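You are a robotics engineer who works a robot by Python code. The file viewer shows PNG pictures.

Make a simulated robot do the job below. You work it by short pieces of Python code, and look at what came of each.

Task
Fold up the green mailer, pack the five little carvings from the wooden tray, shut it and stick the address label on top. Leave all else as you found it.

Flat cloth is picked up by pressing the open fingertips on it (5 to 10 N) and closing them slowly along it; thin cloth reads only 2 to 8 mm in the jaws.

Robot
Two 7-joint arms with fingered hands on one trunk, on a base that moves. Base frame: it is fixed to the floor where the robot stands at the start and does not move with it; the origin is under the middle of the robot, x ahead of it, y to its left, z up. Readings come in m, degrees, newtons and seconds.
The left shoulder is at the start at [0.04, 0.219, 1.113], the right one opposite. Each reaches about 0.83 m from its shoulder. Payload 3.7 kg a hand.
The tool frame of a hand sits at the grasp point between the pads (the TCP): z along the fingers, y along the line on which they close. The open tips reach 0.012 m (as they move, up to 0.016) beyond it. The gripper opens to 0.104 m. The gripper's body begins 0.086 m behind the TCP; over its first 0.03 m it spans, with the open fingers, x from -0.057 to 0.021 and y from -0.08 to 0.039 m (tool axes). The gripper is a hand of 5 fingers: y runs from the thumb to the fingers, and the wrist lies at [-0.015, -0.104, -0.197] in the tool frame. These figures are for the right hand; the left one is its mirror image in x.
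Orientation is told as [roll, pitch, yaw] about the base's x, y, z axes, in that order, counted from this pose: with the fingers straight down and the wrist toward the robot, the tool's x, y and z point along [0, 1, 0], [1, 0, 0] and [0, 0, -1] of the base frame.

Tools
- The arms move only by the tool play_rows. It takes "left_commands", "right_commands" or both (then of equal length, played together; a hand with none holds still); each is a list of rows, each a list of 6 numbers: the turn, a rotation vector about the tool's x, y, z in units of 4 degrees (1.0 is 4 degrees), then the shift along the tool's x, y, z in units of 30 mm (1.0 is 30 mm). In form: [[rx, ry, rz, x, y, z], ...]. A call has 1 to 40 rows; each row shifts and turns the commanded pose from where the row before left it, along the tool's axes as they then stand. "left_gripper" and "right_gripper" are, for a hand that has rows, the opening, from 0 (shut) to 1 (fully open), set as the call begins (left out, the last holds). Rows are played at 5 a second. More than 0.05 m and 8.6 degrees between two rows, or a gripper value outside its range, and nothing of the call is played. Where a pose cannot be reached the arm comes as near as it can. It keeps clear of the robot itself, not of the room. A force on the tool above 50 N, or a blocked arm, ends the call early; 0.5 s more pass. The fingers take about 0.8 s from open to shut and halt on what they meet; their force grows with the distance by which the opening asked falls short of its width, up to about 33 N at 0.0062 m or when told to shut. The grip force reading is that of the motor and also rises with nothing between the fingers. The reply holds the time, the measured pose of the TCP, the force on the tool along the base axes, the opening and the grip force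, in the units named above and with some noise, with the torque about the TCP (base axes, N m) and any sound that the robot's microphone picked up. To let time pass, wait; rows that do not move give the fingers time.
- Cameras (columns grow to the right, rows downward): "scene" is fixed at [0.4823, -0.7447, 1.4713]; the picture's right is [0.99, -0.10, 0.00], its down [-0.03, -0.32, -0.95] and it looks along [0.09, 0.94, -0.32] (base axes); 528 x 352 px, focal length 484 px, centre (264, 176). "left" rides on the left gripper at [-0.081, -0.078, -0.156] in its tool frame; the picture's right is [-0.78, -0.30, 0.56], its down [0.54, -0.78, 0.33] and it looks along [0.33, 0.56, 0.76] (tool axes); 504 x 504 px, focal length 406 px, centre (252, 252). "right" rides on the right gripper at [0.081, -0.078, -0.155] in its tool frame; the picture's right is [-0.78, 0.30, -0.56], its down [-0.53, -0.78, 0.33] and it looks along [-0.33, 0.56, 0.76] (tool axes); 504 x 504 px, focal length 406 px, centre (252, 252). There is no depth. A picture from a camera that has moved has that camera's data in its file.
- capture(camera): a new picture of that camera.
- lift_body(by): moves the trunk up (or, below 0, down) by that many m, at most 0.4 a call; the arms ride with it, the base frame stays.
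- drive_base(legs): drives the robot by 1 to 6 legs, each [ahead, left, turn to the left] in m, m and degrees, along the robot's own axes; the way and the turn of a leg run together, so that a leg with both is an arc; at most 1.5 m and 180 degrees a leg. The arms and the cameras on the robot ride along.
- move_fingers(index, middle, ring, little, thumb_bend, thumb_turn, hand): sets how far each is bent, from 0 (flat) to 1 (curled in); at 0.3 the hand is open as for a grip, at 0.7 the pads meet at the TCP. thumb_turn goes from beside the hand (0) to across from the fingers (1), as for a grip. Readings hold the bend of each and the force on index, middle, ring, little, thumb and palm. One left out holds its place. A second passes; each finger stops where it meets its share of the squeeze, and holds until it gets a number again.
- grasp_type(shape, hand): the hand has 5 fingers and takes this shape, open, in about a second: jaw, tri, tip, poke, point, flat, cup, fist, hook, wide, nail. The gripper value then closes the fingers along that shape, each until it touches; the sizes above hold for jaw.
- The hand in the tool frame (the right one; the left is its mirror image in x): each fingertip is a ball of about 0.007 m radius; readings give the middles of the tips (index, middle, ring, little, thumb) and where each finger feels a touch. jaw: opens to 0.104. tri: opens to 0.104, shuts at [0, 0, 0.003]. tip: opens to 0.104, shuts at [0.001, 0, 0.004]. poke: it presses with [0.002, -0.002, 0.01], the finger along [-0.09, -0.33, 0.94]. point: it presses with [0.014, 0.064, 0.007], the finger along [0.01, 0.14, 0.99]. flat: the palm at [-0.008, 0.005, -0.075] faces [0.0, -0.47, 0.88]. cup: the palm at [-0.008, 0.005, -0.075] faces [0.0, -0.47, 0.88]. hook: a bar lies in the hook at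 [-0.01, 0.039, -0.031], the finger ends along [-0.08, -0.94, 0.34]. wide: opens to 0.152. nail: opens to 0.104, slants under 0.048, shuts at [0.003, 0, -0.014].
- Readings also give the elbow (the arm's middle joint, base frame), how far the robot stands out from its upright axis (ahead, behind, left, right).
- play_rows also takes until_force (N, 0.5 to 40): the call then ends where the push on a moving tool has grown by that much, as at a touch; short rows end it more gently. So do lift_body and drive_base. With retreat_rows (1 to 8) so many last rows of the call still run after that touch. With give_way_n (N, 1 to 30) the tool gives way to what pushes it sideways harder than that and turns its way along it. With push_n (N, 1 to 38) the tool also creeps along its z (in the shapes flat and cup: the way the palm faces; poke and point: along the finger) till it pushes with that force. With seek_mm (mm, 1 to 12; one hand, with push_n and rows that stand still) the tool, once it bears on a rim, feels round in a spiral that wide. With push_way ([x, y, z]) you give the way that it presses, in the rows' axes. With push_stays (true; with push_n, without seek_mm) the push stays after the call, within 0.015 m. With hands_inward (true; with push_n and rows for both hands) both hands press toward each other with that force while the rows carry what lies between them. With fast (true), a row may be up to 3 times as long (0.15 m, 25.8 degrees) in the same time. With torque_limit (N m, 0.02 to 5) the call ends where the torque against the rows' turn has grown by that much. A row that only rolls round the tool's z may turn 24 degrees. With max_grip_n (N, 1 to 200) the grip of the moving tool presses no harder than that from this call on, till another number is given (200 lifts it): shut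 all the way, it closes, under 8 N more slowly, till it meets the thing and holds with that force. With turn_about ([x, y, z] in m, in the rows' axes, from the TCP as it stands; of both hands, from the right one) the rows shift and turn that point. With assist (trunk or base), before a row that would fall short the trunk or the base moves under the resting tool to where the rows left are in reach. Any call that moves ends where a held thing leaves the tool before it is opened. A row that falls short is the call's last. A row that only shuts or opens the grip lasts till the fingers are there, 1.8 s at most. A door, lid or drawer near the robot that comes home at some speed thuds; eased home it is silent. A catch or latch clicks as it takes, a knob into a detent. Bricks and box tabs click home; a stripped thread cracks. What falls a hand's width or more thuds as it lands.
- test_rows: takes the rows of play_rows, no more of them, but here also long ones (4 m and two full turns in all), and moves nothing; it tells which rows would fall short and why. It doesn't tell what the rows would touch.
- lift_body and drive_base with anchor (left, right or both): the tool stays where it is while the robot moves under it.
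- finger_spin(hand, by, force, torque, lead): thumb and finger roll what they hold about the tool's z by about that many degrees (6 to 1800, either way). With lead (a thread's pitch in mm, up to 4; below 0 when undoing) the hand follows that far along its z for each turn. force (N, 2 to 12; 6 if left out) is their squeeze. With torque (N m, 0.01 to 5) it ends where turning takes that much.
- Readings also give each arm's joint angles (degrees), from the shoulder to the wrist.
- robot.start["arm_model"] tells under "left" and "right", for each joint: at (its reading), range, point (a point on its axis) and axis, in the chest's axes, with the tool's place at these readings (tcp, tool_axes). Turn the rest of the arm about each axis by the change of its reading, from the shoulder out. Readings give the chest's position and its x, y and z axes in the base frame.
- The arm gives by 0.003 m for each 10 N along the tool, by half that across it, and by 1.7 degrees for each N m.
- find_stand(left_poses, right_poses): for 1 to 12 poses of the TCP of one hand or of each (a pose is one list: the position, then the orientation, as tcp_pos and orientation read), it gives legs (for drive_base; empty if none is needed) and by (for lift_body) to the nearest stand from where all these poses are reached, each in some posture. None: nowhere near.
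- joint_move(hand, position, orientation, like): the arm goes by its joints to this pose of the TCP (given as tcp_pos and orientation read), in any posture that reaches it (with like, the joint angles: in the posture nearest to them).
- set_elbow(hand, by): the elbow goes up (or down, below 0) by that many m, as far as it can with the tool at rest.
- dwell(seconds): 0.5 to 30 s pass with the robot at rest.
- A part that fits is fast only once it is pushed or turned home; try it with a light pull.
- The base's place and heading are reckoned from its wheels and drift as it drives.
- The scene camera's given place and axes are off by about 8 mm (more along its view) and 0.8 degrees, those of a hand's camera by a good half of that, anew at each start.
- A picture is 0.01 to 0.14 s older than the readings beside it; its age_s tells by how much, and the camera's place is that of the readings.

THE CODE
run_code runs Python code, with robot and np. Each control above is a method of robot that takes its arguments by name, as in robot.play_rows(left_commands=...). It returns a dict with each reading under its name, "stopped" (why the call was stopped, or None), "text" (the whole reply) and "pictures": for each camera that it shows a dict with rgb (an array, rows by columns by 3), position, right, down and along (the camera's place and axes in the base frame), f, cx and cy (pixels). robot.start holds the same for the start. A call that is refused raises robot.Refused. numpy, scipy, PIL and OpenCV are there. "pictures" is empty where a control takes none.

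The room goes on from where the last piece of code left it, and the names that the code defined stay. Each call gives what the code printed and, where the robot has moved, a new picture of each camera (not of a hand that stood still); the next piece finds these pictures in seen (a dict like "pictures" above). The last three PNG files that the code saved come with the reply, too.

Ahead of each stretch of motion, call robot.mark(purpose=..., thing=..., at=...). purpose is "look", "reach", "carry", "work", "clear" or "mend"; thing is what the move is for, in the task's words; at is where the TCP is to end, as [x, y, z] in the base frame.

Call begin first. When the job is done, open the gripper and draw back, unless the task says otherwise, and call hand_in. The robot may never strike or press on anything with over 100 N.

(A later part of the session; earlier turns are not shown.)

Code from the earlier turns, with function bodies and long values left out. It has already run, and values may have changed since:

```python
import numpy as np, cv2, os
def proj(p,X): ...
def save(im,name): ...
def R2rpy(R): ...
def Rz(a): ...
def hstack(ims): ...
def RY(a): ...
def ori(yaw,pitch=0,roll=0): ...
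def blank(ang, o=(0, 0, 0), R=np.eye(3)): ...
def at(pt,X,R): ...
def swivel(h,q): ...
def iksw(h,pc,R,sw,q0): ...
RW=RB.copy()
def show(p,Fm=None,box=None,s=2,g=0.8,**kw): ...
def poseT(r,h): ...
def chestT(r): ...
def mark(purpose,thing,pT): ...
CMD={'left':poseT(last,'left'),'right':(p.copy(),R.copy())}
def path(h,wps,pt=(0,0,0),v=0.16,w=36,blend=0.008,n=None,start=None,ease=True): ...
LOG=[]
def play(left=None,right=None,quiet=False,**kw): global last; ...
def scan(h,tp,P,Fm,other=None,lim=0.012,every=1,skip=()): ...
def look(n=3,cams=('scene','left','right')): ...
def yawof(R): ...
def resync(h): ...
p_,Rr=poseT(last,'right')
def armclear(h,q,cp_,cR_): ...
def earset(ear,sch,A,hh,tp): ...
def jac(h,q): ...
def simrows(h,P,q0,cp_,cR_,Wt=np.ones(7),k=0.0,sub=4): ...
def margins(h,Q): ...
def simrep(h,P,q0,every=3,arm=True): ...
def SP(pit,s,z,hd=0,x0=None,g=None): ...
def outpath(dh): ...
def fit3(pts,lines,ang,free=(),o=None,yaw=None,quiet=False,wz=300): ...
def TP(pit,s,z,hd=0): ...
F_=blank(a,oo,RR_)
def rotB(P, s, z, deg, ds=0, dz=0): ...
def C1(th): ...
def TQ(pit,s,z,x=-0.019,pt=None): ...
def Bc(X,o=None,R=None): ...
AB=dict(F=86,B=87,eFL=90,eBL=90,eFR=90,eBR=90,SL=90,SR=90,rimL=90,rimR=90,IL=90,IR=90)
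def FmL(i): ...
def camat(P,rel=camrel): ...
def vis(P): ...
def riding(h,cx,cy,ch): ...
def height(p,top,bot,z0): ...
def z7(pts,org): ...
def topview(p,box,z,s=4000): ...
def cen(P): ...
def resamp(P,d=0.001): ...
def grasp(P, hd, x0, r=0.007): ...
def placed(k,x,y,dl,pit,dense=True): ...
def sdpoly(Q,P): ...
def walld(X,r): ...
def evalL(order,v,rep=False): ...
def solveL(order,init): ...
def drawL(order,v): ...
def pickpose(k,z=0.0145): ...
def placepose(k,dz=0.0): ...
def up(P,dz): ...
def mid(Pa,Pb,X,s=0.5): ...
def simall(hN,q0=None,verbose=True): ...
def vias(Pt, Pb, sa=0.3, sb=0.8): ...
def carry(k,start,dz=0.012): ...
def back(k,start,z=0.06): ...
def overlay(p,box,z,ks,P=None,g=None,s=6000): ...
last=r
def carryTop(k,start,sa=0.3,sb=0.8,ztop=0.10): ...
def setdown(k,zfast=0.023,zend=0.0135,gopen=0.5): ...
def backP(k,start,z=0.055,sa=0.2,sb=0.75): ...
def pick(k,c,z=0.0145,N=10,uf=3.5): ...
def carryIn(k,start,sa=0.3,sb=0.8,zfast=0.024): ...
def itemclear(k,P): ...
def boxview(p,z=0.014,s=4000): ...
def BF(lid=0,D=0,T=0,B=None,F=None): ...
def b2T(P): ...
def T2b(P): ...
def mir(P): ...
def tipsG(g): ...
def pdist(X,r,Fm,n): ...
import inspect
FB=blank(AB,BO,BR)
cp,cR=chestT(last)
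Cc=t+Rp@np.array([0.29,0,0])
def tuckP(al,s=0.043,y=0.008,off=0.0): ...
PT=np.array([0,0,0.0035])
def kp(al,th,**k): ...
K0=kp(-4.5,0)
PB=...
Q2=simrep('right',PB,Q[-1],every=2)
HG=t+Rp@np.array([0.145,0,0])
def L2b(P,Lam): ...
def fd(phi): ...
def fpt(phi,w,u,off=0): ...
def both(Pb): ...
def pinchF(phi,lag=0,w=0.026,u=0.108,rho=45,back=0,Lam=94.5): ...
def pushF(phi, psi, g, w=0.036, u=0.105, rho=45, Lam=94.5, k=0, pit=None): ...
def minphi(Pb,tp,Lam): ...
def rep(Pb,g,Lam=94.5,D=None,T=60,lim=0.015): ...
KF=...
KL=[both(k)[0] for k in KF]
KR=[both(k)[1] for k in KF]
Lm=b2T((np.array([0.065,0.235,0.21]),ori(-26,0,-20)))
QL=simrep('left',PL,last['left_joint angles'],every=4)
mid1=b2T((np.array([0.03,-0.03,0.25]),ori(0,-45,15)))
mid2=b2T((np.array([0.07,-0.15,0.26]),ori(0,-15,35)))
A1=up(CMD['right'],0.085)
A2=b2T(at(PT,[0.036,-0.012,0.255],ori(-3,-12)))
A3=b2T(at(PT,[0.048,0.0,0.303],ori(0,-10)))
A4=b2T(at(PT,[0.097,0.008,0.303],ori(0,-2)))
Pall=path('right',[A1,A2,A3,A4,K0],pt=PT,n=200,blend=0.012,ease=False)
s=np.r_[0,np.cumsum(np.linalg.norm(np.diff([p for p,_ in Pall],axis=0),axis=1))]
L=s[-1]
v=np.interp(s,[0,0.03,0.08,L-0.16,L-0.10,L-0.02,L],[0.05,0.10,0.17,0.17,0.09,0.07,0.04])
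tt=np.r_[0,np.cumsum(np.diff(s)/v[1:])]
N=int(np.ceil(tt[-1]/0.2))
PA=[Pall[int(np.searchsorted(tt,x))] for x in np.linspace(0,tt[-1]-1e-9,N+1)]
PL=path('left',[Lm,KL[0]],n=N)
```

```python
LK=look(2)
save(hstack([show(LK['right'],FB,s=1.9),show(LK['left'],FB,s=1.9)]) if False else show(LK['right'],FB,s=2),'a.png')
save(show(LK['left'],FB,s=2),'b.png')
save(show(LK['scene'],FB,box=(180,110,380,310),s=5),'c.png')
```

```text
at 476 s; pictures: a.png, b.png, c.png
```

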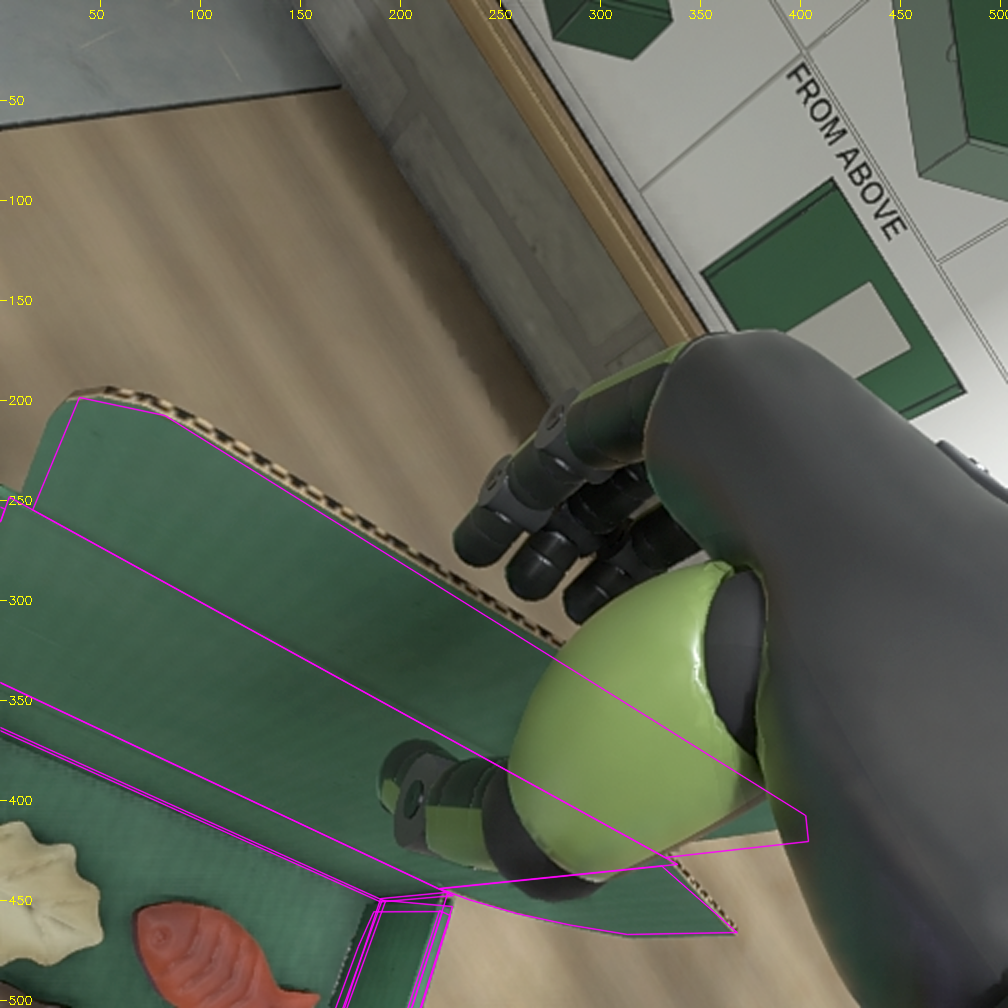

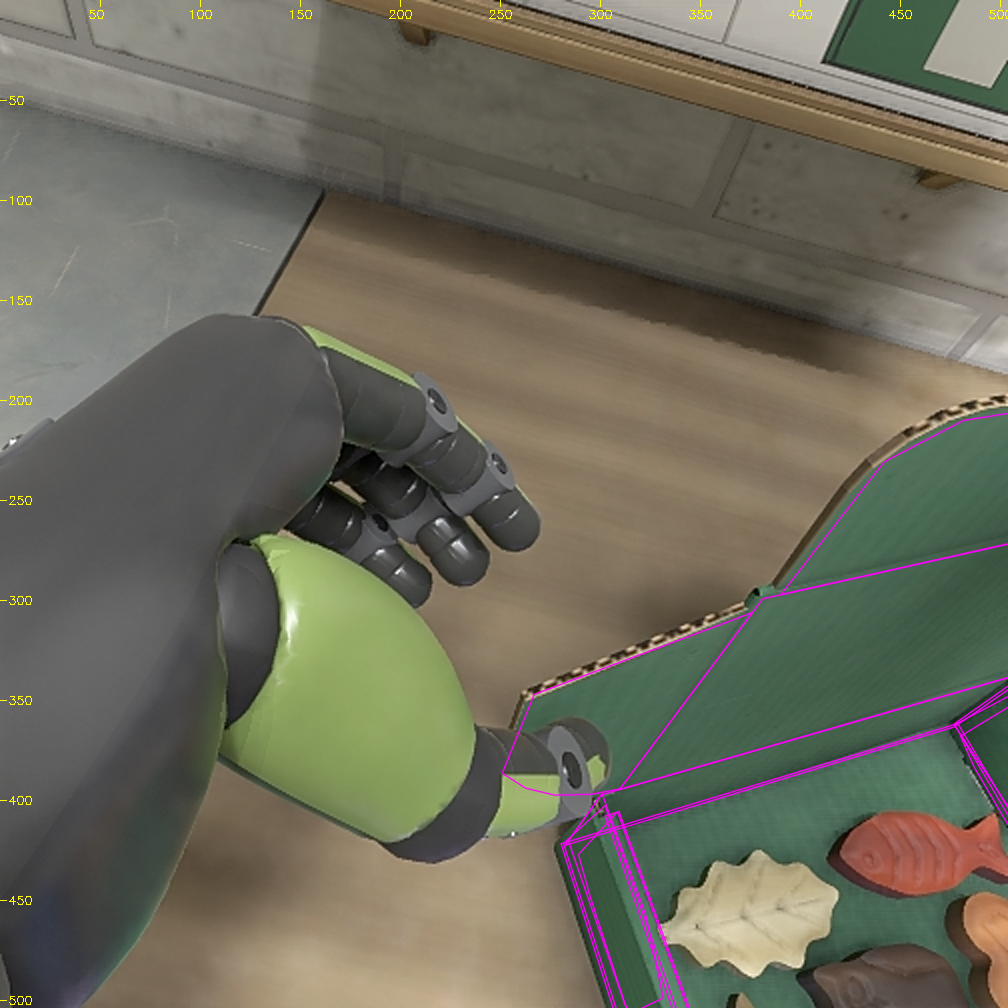

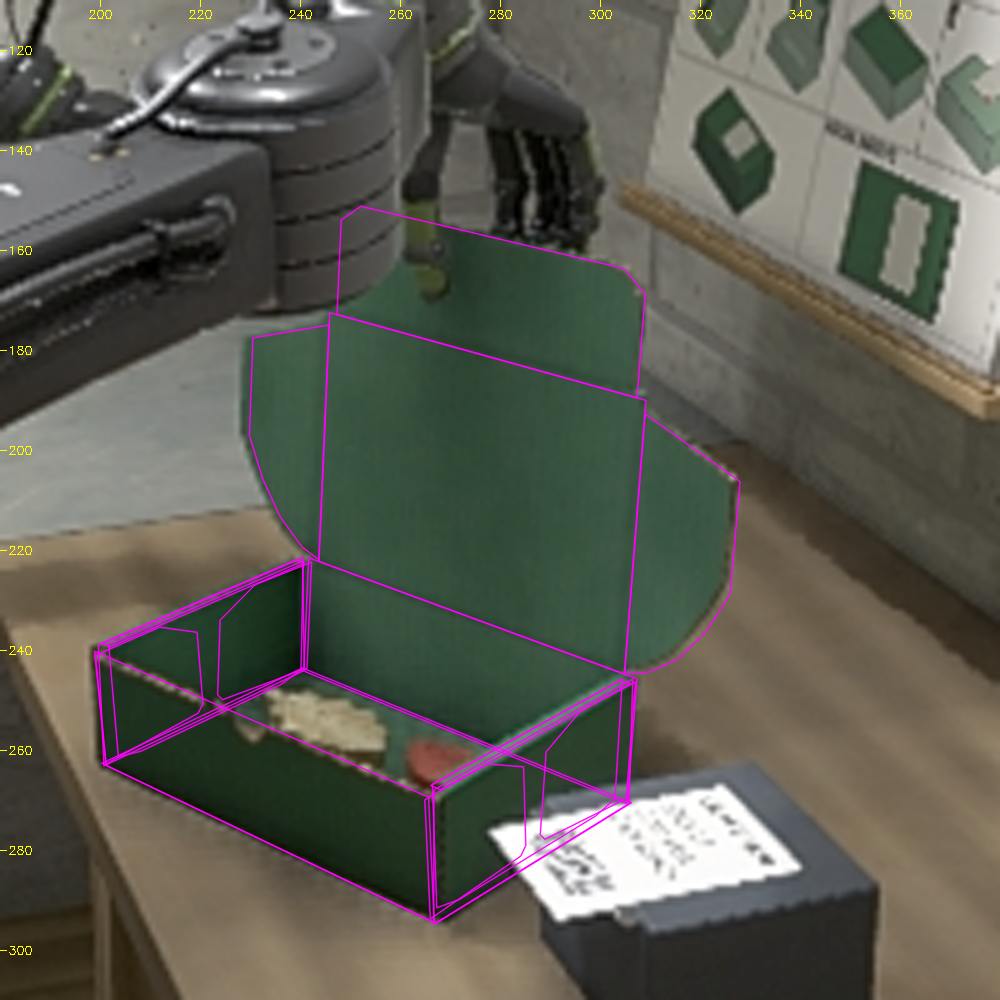

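```python
Cc=Cc+np.array([0.0005,0,0.001])
mark('work','tuck flap of the green mailer',kp(22,-42)[0])
r=play(right=[CMD['right']]*5,right_gripper=0.0,max_grip_n=200)
PB1=path('right',[kp(-1,-14),kp(5,-26),kp(13,-35),kp(22,-42)],pt=PT,v=0.05,w=22)
r=play(right=PB1,until_force=20)
LK=look(2)
save(show(LK['scene'],FB,box=(180,110,380,310),s=5),'c.png'); save(show(LK['left'],FB,s=2),'b.png')
```

```text
t 478.9 stopped: None
  right T [ 0.1151 -0.0743  0.259 ] [ 0.3  0.1 28.8] F [ 0.3 -1.1  0.1] w 0.0003 gf 32.8 ff [17.9, 10.3, 2.3, 0.1, 29.9, 0.1] q [98, -5, -83, 47, 67, -71, 43] elb [-0.09 -0.4   0.41]
  > left_mean force: [-0.06, 0.01, 0.04]
  > right_mean force: [0.14, -0.08, 0.13]
  > right_touch: [[0.0067, -0.0009, 0.0043], [-0.0059, -0.0019, 0.0031], [-0.027, -0.0042, -0.0012], -, [0.0008, -0.0046, 0.0017]]
  > right joints allow a turn about the tool's z of: [30.0, -50.0]
  off plan right [ 0.8 -1.2  0.3] 0.4
t 481.8 stopped: None
  right T [ 0.094  -0.0855  0.2549] [ -0.3 -41.1  28.4] F [ 0.1 -0.5  1.3] w 0.0003 gf 33.0 ff [20.5, 8.7, 1.9, 1.3, 32.6, 0.0] q [92, 12, -97, 93, 12, -69, 93] elb [-0.06 -0.49  0.37]
  > right_touch: [[0.0079, 0.006, -0.0157], [-0.0075, -0.0036, 0.0014], [-0.0256, -0.0048, -0.002], [-0.041, -0.004, -0.0138], [0.0007, -0.004, 0.003]]
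  > right joints allow a turn about the tool's z of: [110.0, -160.0]
  off plan right [-1.6 -2.3 -0.9] 1.0
at 482 s; pictures: scene, right, c.png, b.png
```

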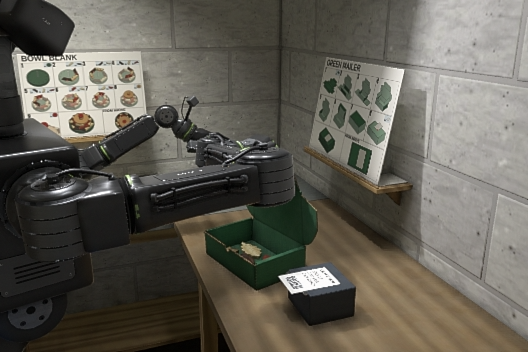

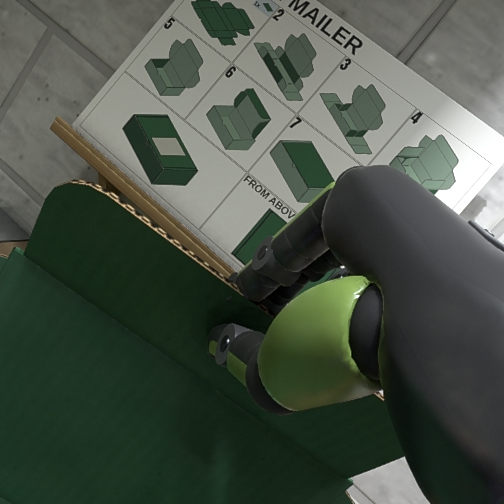

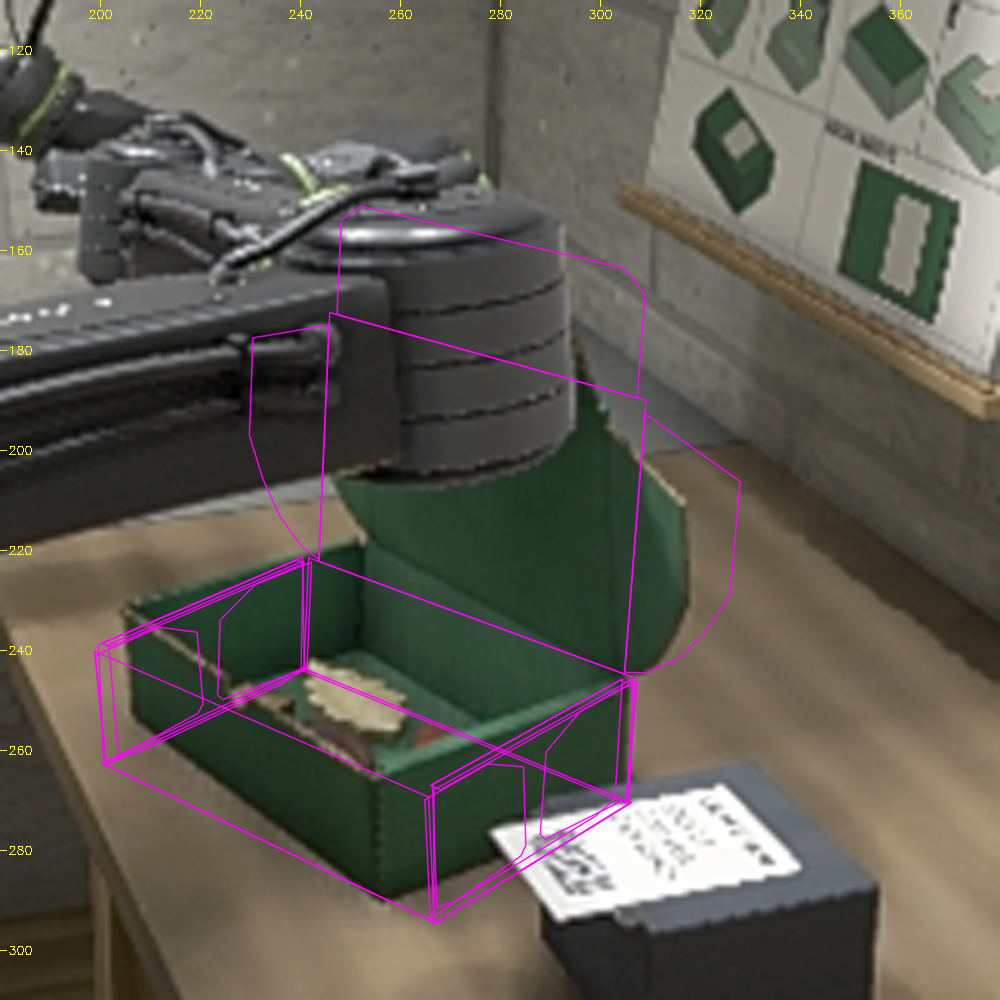

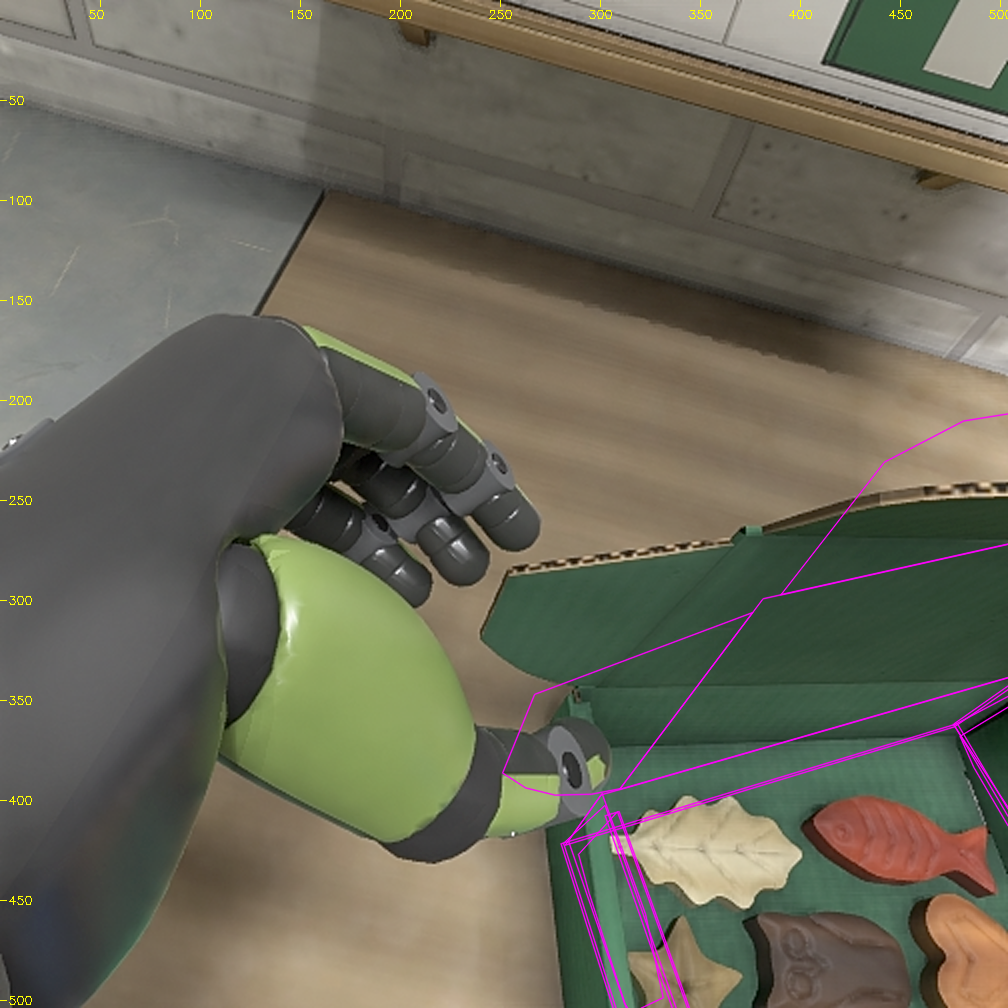

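```python
save(show(LK['right'],None,s=2,g=0.6),'a.png')
S=LK['scene']; Lc_=LK['left']; Rc_=LK['right']
pts=[(S,'F',(-0.144,0.1155),(205.0,231.4)),(S,'F',(-0.144,-0.1155),(254.4,264.4)),(S,'F',(-0.076,-0.1155),(257.0,289.5)),(S,'F',(-0.076,0.1155),(206.3,253)),
     (S,'B',(0.145,-0.1155),(306,245)),(S,'DR',(0.263,-0.166),(316.5,209.5)),
     (Lc_,'DL',(0.263,0.166),(254,286.5)),(Lc_,'DL',(0.283,0.1075),(367,271)),(Lc_,'DL',(0.205,0.166),(241,317)),(Lc_,'B',(0.076,-0.1095),(478,369)),(Lc_,'B',(0.145,0.1155),(284,344))]
lines=[(Lc_,'B',(0.145,-0.1),(0.145,0.1),[(330,342),(480,341)]),(Rc_,'T',(0.353,-0.08),(0.353,0.08),[(120,199),(220,275)]),(Rc_,'lid',(0.29,-0.1),(0.29,0.1),[(50,268),(200,372)]),(Lc_,'T',(0.353,-0.08),(0.353,0.08),[(480,244),(500,244)])]
a,oo,RR=fit3(pts,lines,dict(AB,lid=10,T=10),free=('lid','T','B'),wz=30)
Fm=blank(a,oo,RR)
save(show(LK['scene'],Fm,box=(180,110,380,310),s=5),'c.png'); save(show(LK['left'],Fm,s=2),'b.png'); save(show(LK['right'],Fm,s=2,g=0.6),'a.png')
```

```text
fit o [ 0.0435 -0.1031  0.0021] yaw,pitch,roll [16.3 -0.5 -0.1] {'lid': 9.4, 'T': 19.4, 'B': 84.8} res [-1.  -0.5 -1.5 -0.1 -2.2 -0.3  0.2  0.1 -0.2  0.1  1.6 -1.   0.8 -2.  -1.2 -0.4 -1.4  2.2 -1.8 -0.9  4.4 -0.9  0.3 -1.1 -0.2 -1.1  0.6  1.5  0.2  0.7]
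at 482 s; pictures: c.png, b.png, a.png
```

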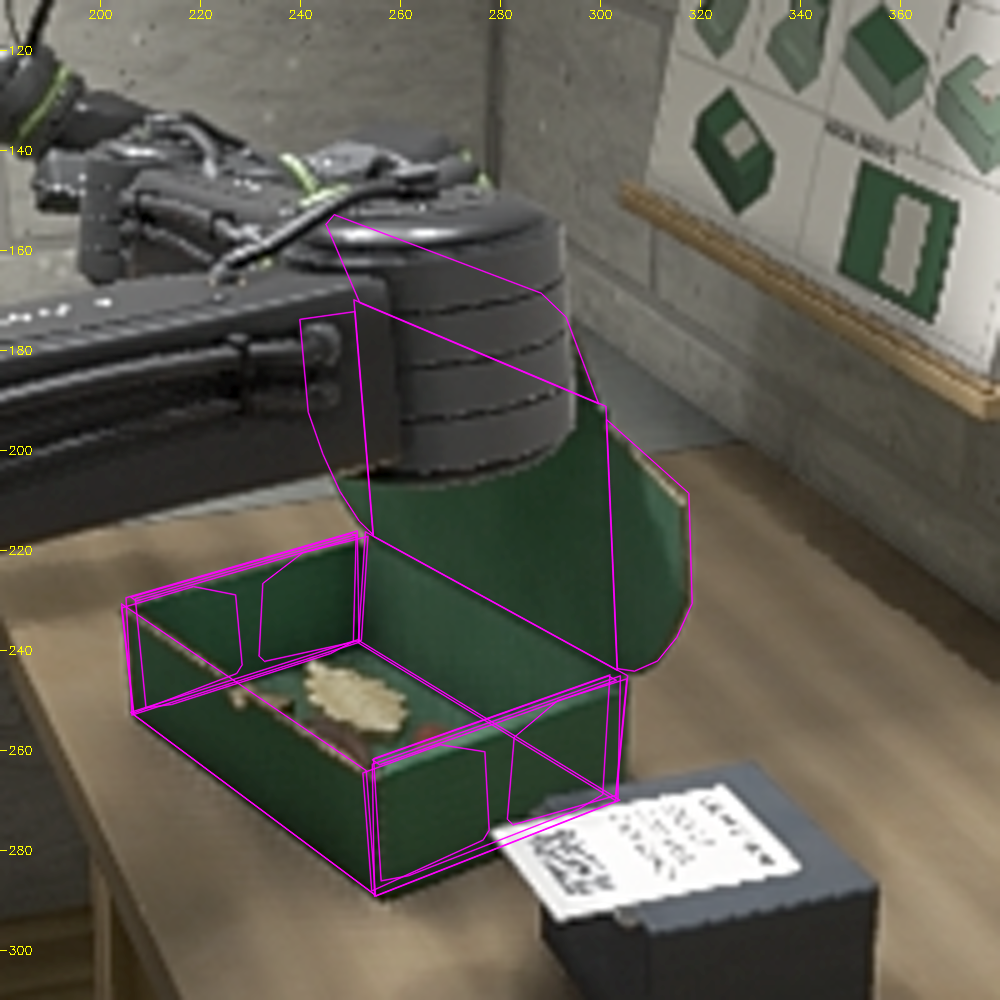

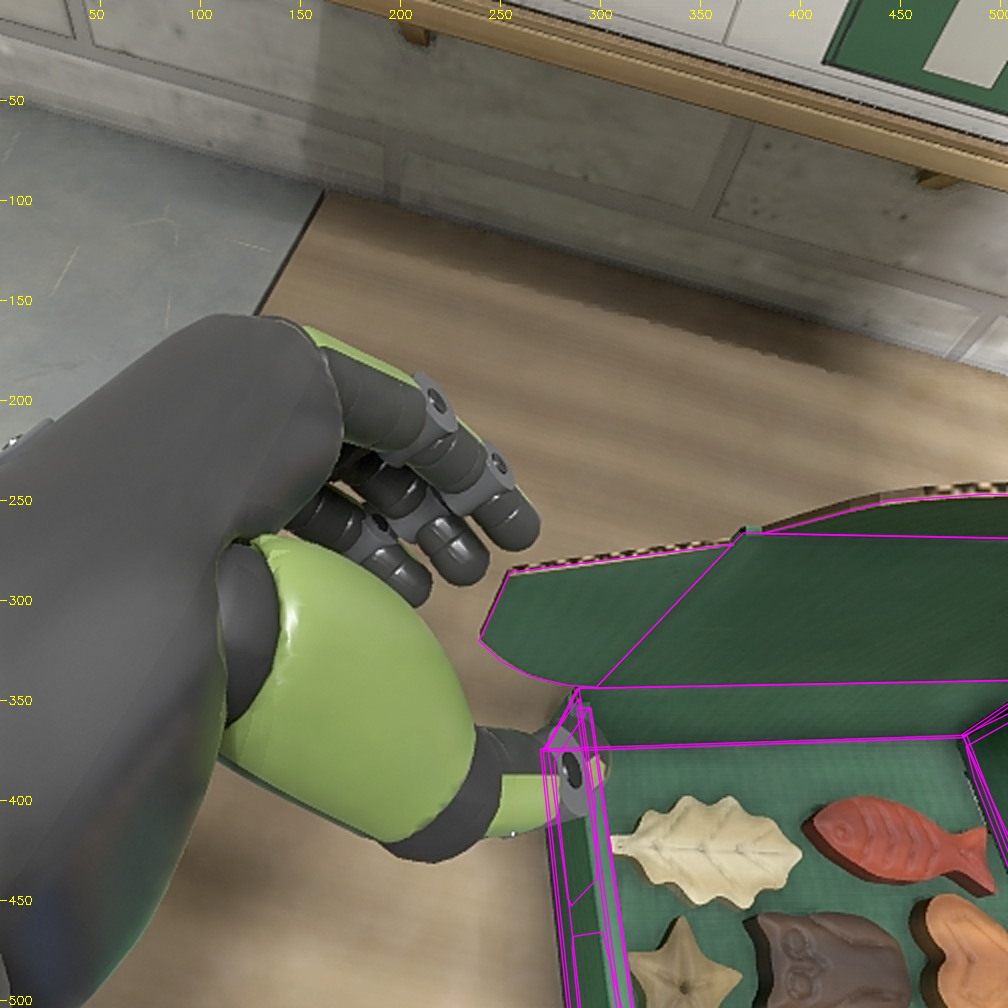

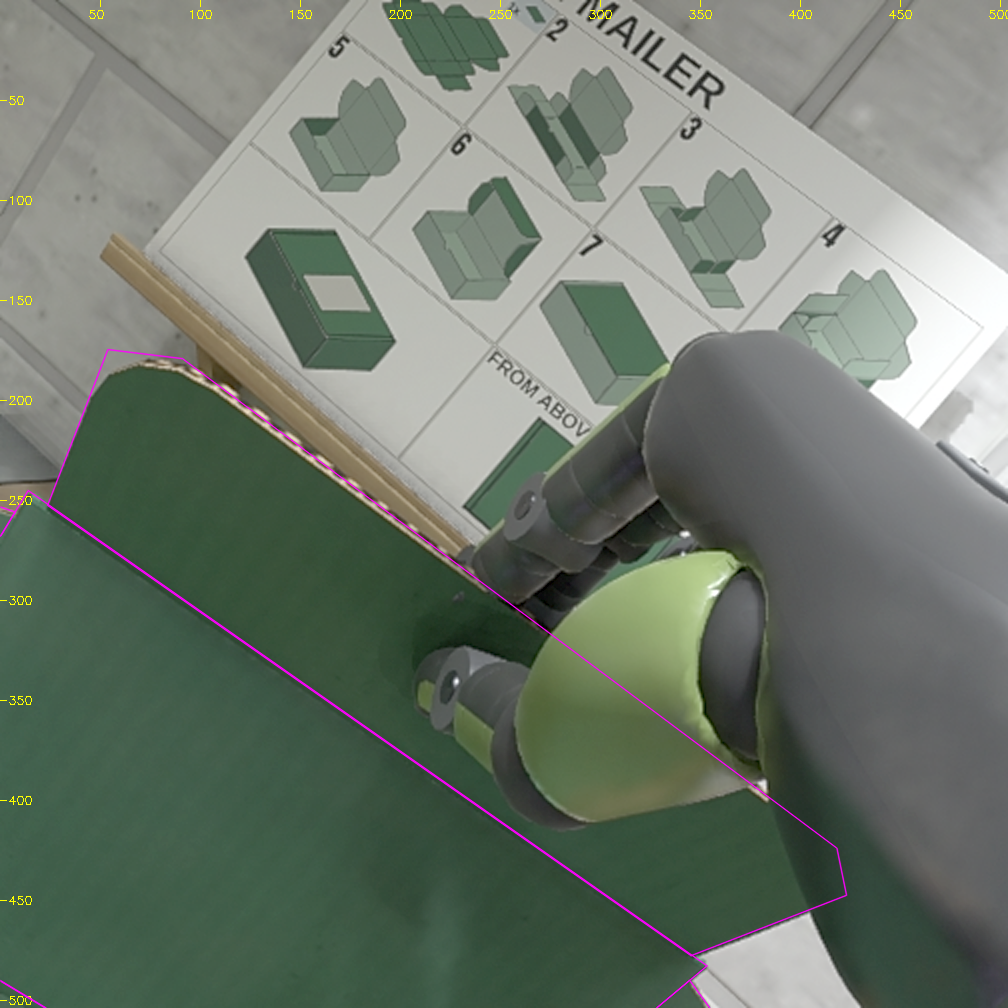

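```python
BO=np.array([oo[0],oo[1],-0.001]); BR=Rz(yawof(RR)); AB['B']=85.0
resync('right'); Pb=T2b(CMD['right']); X0=Pb[0]+Pb[1]@PT
Ft=BF(lid=9.4,T=19.4); Rp,t=Ft['T']; Cc=t+Rp@np.array([0.29,0,0.]); Cc[2]+=0.001
d=X0-Cc; s0=np.hypot(d[0],d[2]); al0=np.degrees(np.arctan2(-d[0],d[2])); print('crease',Cc,'pinch',X0,'s',s0,'alpha',al0,R2rpy(Pb[1]))
R00=Pb[1]; y00=X0[1]
def kq(al,dth,dx=0,dz=0,s=None,yw=0):
    a=np.radians(al); s=s0 if s is None else s
    return b2T(at(PT,[Cc[0]-s*np.sin(a)+dx,y00,Cc[2]+s*np.cos(a)+dz],RY(dth)@Rz(yw)@R00))
PB2=path('right',[kq(35,-2,0.001,-0.002),kq(48,-7,0.003,-0.003),kq(60,-13,0.005,-0.003),kq(72,-20,0.007,-0.003)],pt=PT,v=0.03,w=15)
print(len(PB2))
mark('work','tuck flap of the green mailer',PB2[-1][0])
r=play(right=PB2,until_force=22)
LK=look(2); Fm=blank(dict(AB,lid=7,T=70),BO,BR)
save(show(LK['scene'],Fm,box=(180,110,380,310),s=5),'c.png'); save(show(LK['left'],Fm,s=2),'b.png'); save(show(LK['right'],Fm,s=2,g=0.6),'a.png')
```

```text
crease [0.0709 0.     0.2133] pinch [0.0557 0.0032 0.2523] s 0.041843470362445956 alpha 21.282274716060485 [ -0.3    -41.1     12.1829]
11
t 484.4 stopped: None
  right T [ 0.077  -0.0905  0.2331] [ -8.8 -62.1  35.3] F [-1.9 -0.6 10.2] w 0.0003 gf 33.2 ff [24.9, 8.6, 3.5, 0.0, 27.0, 0.1] q [83, 10, -106, 95, -22, -79, 105] elb [-0.07 -0.49  0.32]
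  > right_touch: [[0.0056, 0.0002, 0.0043], [-0.0115, -0.0005, 0.0041], [-0.0258, -0.0045, 0.0009], -, [0.0004, -0.0025, 0.0012]]
  > right joints allow a turn about the tool's z of: [120.0, -170.0]
  off plan right [0.6 0.2 8.2] 1.7
at 484 s; pictures: scene, right, c.png, b.png, a.png
```

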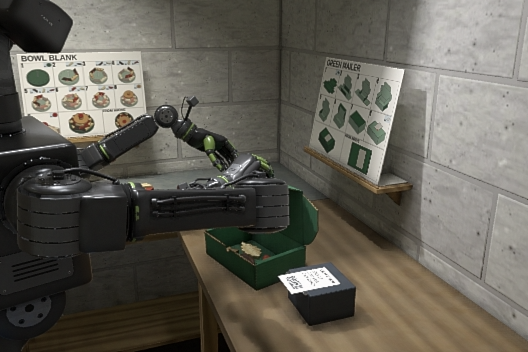

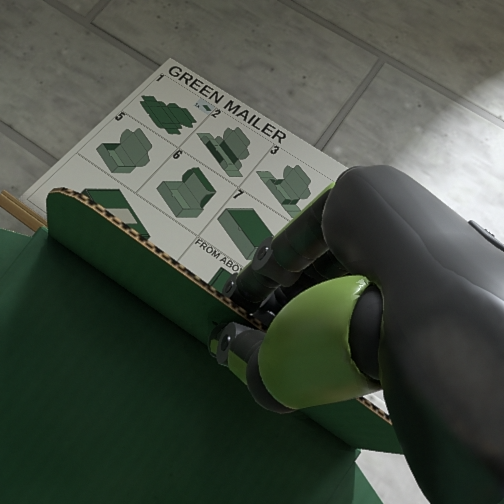

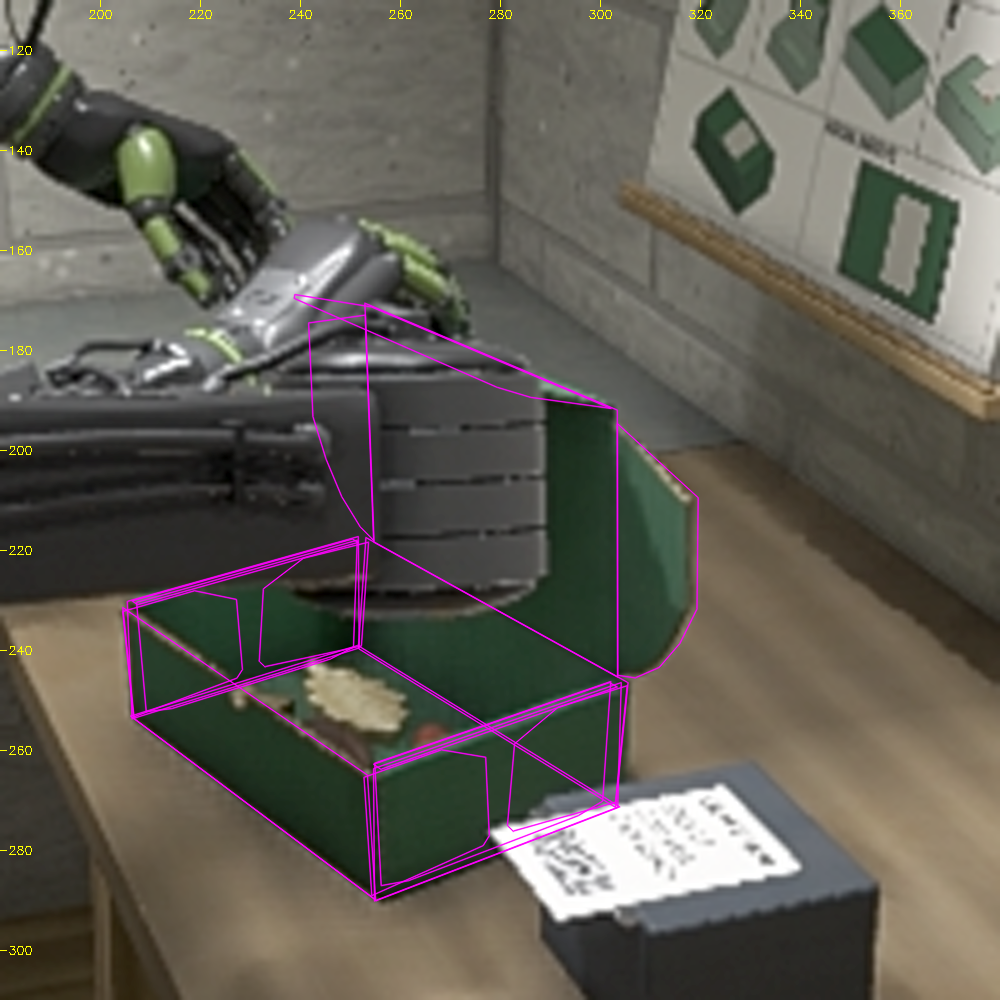

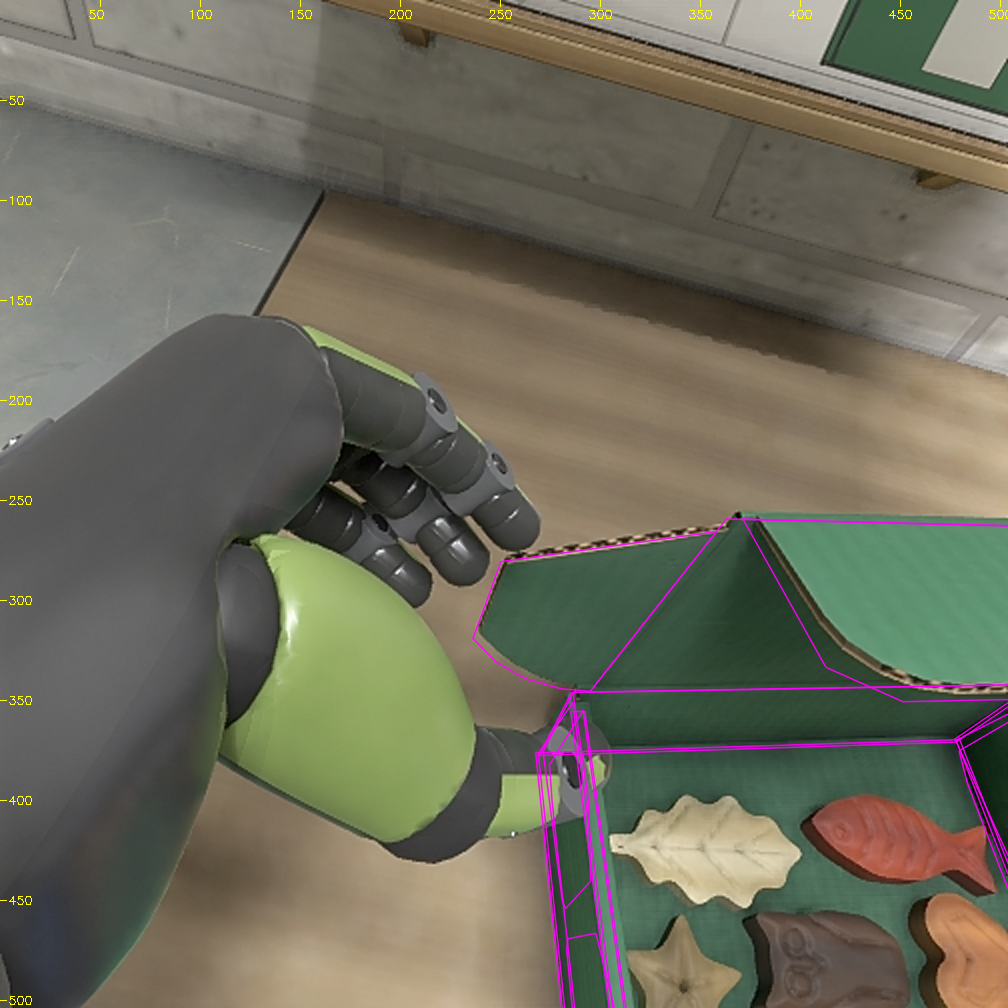

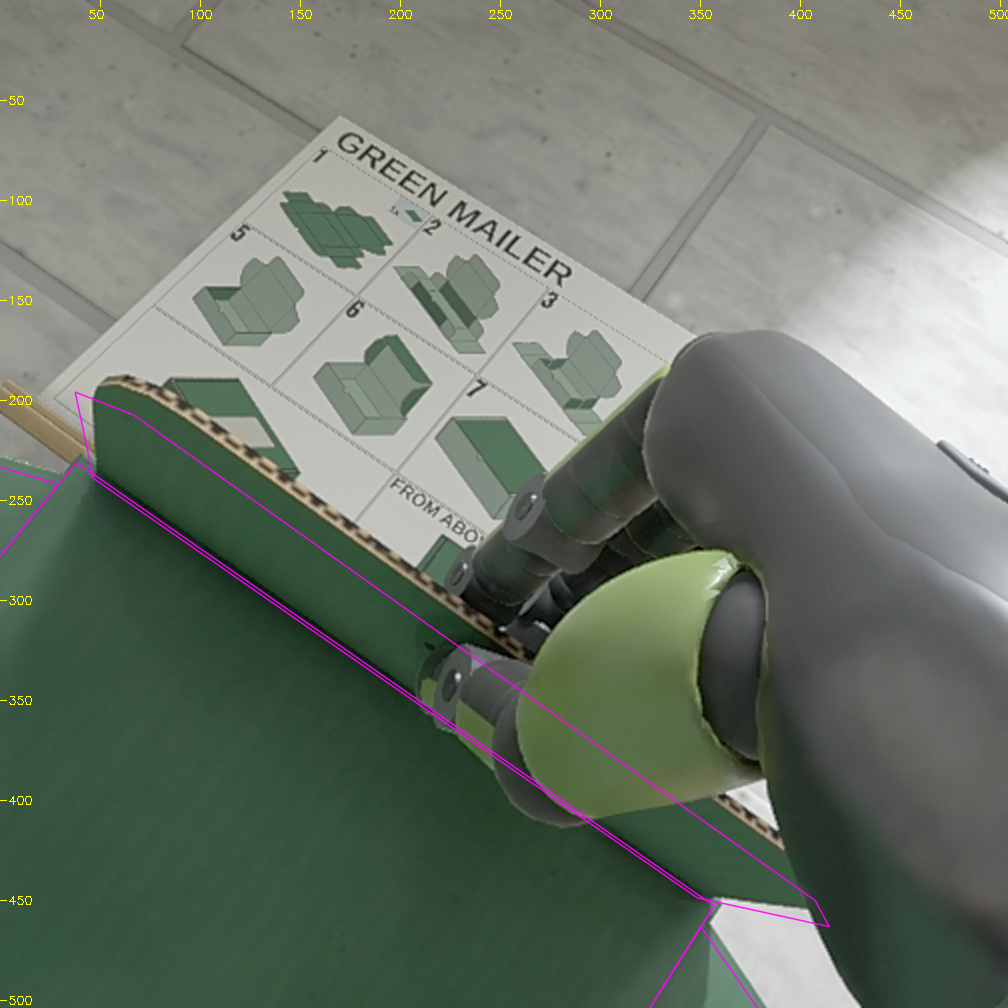

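```python
print([k for k in last.keys()])
def wrench_b(r,h):
    F=BR.T@RW.T@np.array(r[h+'_force']); Tq=BR.T@RW.T@np.array(r[h+'_torque']); p=T2b(poseT(r,h))[0]; return F,Tq,p
F_,Tq,p_=wrench_b(last,'right'); Ft=BF(lid=7,T=62); Rp,t=Ft['T']; Cc=t+Rp@np.array([0.29,0,0.]); Cc[2]+=0.0015
print(F_,Tq,p_,Cc,'M crease',Tq+np.cross(p_-Cc,F_),'M hinge',Tq+np.cross(p_-HG,F_))
Pb=T2b(poseT(last,'right')); X0=Pb[0]+Pb[1]@PT; d=X0-Cc; print(np.hypot(d[0],d[2]),np.degrees(np.arctan2(-d[0],d[2])))
for T_ in (58,62,66):
    Fm=blank(dict(AB,lid=7,T=T_),BO+[0,0,0.0015],BR); Rp,t=Fm['T']; print(T_,[np.round(proj(LK[c],t+Rp@np.array([0.353,yy,0])),1) for c,yy in (('right',0.04),('left',0.07))])
```

```text
['stopped', 'text', 'time', 'left_tcp_pos', 'left_orientation', 'left_force', 'left_ft_torque', 'left_grip_width', 'left_grasp_force', 'left_shape', 'left_bend', 'left_finger forces', 'left_fingertips', 'left_joint angles', 'left_elbow', 'right_tcp_pos', 'right_orientation', 'right_force', 'right_ft_torque', 'right_grip_width', 'right_grasp_force', 'right_shape', 'right_bend', 'right_finger forces', 'right_fingertips', 'right_touch', 'right_joint angles', 'right_elbow', "right joints allow a turn about the tool's z of", 'trunk travel left (down, up)', 'robot x, y, heading', 'stands out', 'chest position', 'chest axes', 'pictures']
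Traceback (most recent call last):
  File "code291", line 4, in <module>
    F_,Tq,p_=wrench_b(last,'right'); Ft=BF(lid=7,T=62); Rp,t=Ft['T']; Cc=t+Rp@np.array([0.29,0,0.]); Cc[2]+=0.0015
             ~~~~~~~~^^^^^^^^^^^^^^
  File "code291", line 3, in wrench_b
    F=BR.T@RW.T@np.array(r[h+'_force']); Tq=BR.T@RW.T@np.array(r[h+'_torque']); p=T2b(poseT(r,h))[0]; return F,Tq,p
                                                               ~^^^^^^^^^^^^^
KeyError: 'right_torque'
at 484 s; pictures: none, as the robot has not moved
```

```python
def wrench_b(r,h):
    F=BR.T@RW.T@np.array(r[h+'_force']); Tq=BR.T@RW.T@np.array(r[h+'_ft_torque']); p=T2b(poseT(r,h))[0]; return F,Tq,p
F_,Tq,p_=wrench_b(last,'right'); Ft=BF(lid=7,T=62); Rp,t=Ft['T']; Cc=t+Rp@np.array([0.29,0,0.]); Cc[2]+=0.0015
print(F_,Tq,p_,Cc,'M crease',Tq+np.cross(p_-Cc,F_),'M hinge',Tq+np.cross(p_-HG,F_))
F1,T1,p1=wrench_b(LOG[-2],'right'); print('before',F1,T1,'M crease',T1+np.cross(p1-np.array([0.0709,0,0.2133]),F1),'M hinge',T1+np.cross(p1-HG,F1))
F1,T1,p1=wrench_b(LOG[-3],'right'); print('idle',F1,T1)
Pb=T2b(poseT(last,'right')); X0=Pb[0]+Pb[1]@PT; d=X0-Cc; print(np.hypot(d[0],d[2]),np.degrees(np.arctan2(-d[0],d[2])))
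for T_ in (58,62,66):
    Fm=blank(dict(AB,lid=7,T=T_),BO+[0,0,0.0015],BR); Rp,t=Fm['T']; print(T_,[np.round(proj(LK[c],t+Rp@np.array([0.353,yy,0])),1) for c,yy in (('right',0.04),('left',0.07))])
```

```text
[-1.9723 -0.0017 10.2   ] [-0.0495 -0.2028  0.    ] [0.0357 0.0027 0.2331] [0.077  0.     0.2141] M crease [-0.0221  0.1805  0.0054] M hinge [-0.0219 -0.0627  0.0054]
before [-0.0807 -0.5324  1.3   ] [-0.2446  0.2944 -0.07  ] M crease [-0.219   0.3137 -0.0605] M hinge [-0.1415  0.3156 -0.0549]
idle [ 0.0111 -1.1661  0.1   ] [ 0.0999 -0.0471  0.02  ]
0.041955694395675466 65.54337739439649
58 [array([190.8, 252.5]), array([503.5, 325.4])]
62 [array([185.5, 259.8]), array([499.5, 333.5])]
66 [array([179.8, 267.7]), array([495.1, 340.8])]
at 484 s; pictures: none, as the robot has not moved
```

```python
Rh=T2b(poseT(last,'right'))[1]; g1=0.3; IT=tipsG(g1)[0]
def kf(al,dth,s=0.041,dx=0.0,dz=0.0):
    a=np.radians(al); X=np.array([Cc[0]-s*np.sin(a)+0.008*np.cos(a)+dx,0.009,Cc[2]+s*np.cos(a)+0.008*np.sin(a)+dz]); return b2T(at(IT,X,RY(dth)@Rh))
W1=kf(72,-1,dz=-0.002)
PB3=[CMD['right'],mid(CMD['right'],W1,0.7) if False else W1]+path('right',[kf(85,-4,dz=-0.003),kf(100,-8,dz=-0.003),kf(113,-12,dz=-0.003),kf(125,-15,dz=-0.003)],pt=IT,v=0.035,w=15,start=W1)[1:]
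print(len(PB3),np.round(T2b(CMD['right'])[0],4),np.round(T2b(W1)[0],4))
scan('right',tipsG(g1),PB3,blank(dict(AB,lid=7,T=125),BO,BR),lim=0.02,skip=('T',),every=3)
cp,cR=chestT(last); Q=simrep('right',PB3,last['right_joint angles'],every=4)
mark('work','tuck flap of the green mailer',PB3[-1][0])
r=play(right=PB3,right_gripper=g1)
F_,Tq,p_=wrench_b(last,'right'); print(F_,'M crease',Tq+np.cross(p_-Cc,F_),'M hinge',Tq+np.cross(p_-HG,F_))
LK=look(2); Fm=blank(dict(AB,lid=7,T=123),BO,BR)
save(show(LK['scene'],Fm,box=(180,110,380,310),s=5),'c.png'); save(show(LK['left'],Fm,s=2),'b.png'); save(show(LK['right'],Fm,s=2,g=0.6),'a.png')
```

```text
10 [0.0351 0.0027 0.2249] [ 0.0284 -0.0009  0.2145]
   0 [83, 10, -106, 95, -22, -79, 105] m 33 err 8 ('label', 167, array([-0.07, -0.48,  0.32]))
   4 [78, 9, -111, 92, -32, -83, 109] m 32 err 0 ('table', 127, array([-0.07, -0.48,  0.29]))
   8 [73, 6, -116, 82, -44, -86, 116] m 29 err 0 ('table', 67, array([-0.08, -0.46,  0.27]))
   9 [73, 5, -116, 81, -45, -86, 117] m 28 err 0 ('table', 62, array([-0.09, -0.46,  0.26]))
t 486.7 stopped: None
  right T [ 0.0733 -0.0941  0.1771] [-29.9 -76.5  55.6] F [-0.4  0.9  6. ] w 0.0297 gf 0.1 ff [1.6, 2.7, 0.1, 0.0, 0.1, 0.0] q [74, 5, -117, 81, -45, -87, 118] elb [-0.09 -0.46  0.27]
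  > right_touch: [[0.0067, 0.0165, 0.0074], [-0.0133, 0.0197, 0.0116], -, -, -]
  > right joints allow a turn about the tool's z of: [110.0, -130.0]
  off plan right [-0.6  1.   3.2] 1.1
[-0.1124  0.9937  6.    ] M crease [ 0.0222  0.1725 -0.0455] M hinge [-0.1233  0.1829 -0.0499]
at 487 s; pictures: scene, right, c.png, b.png, a.png
```

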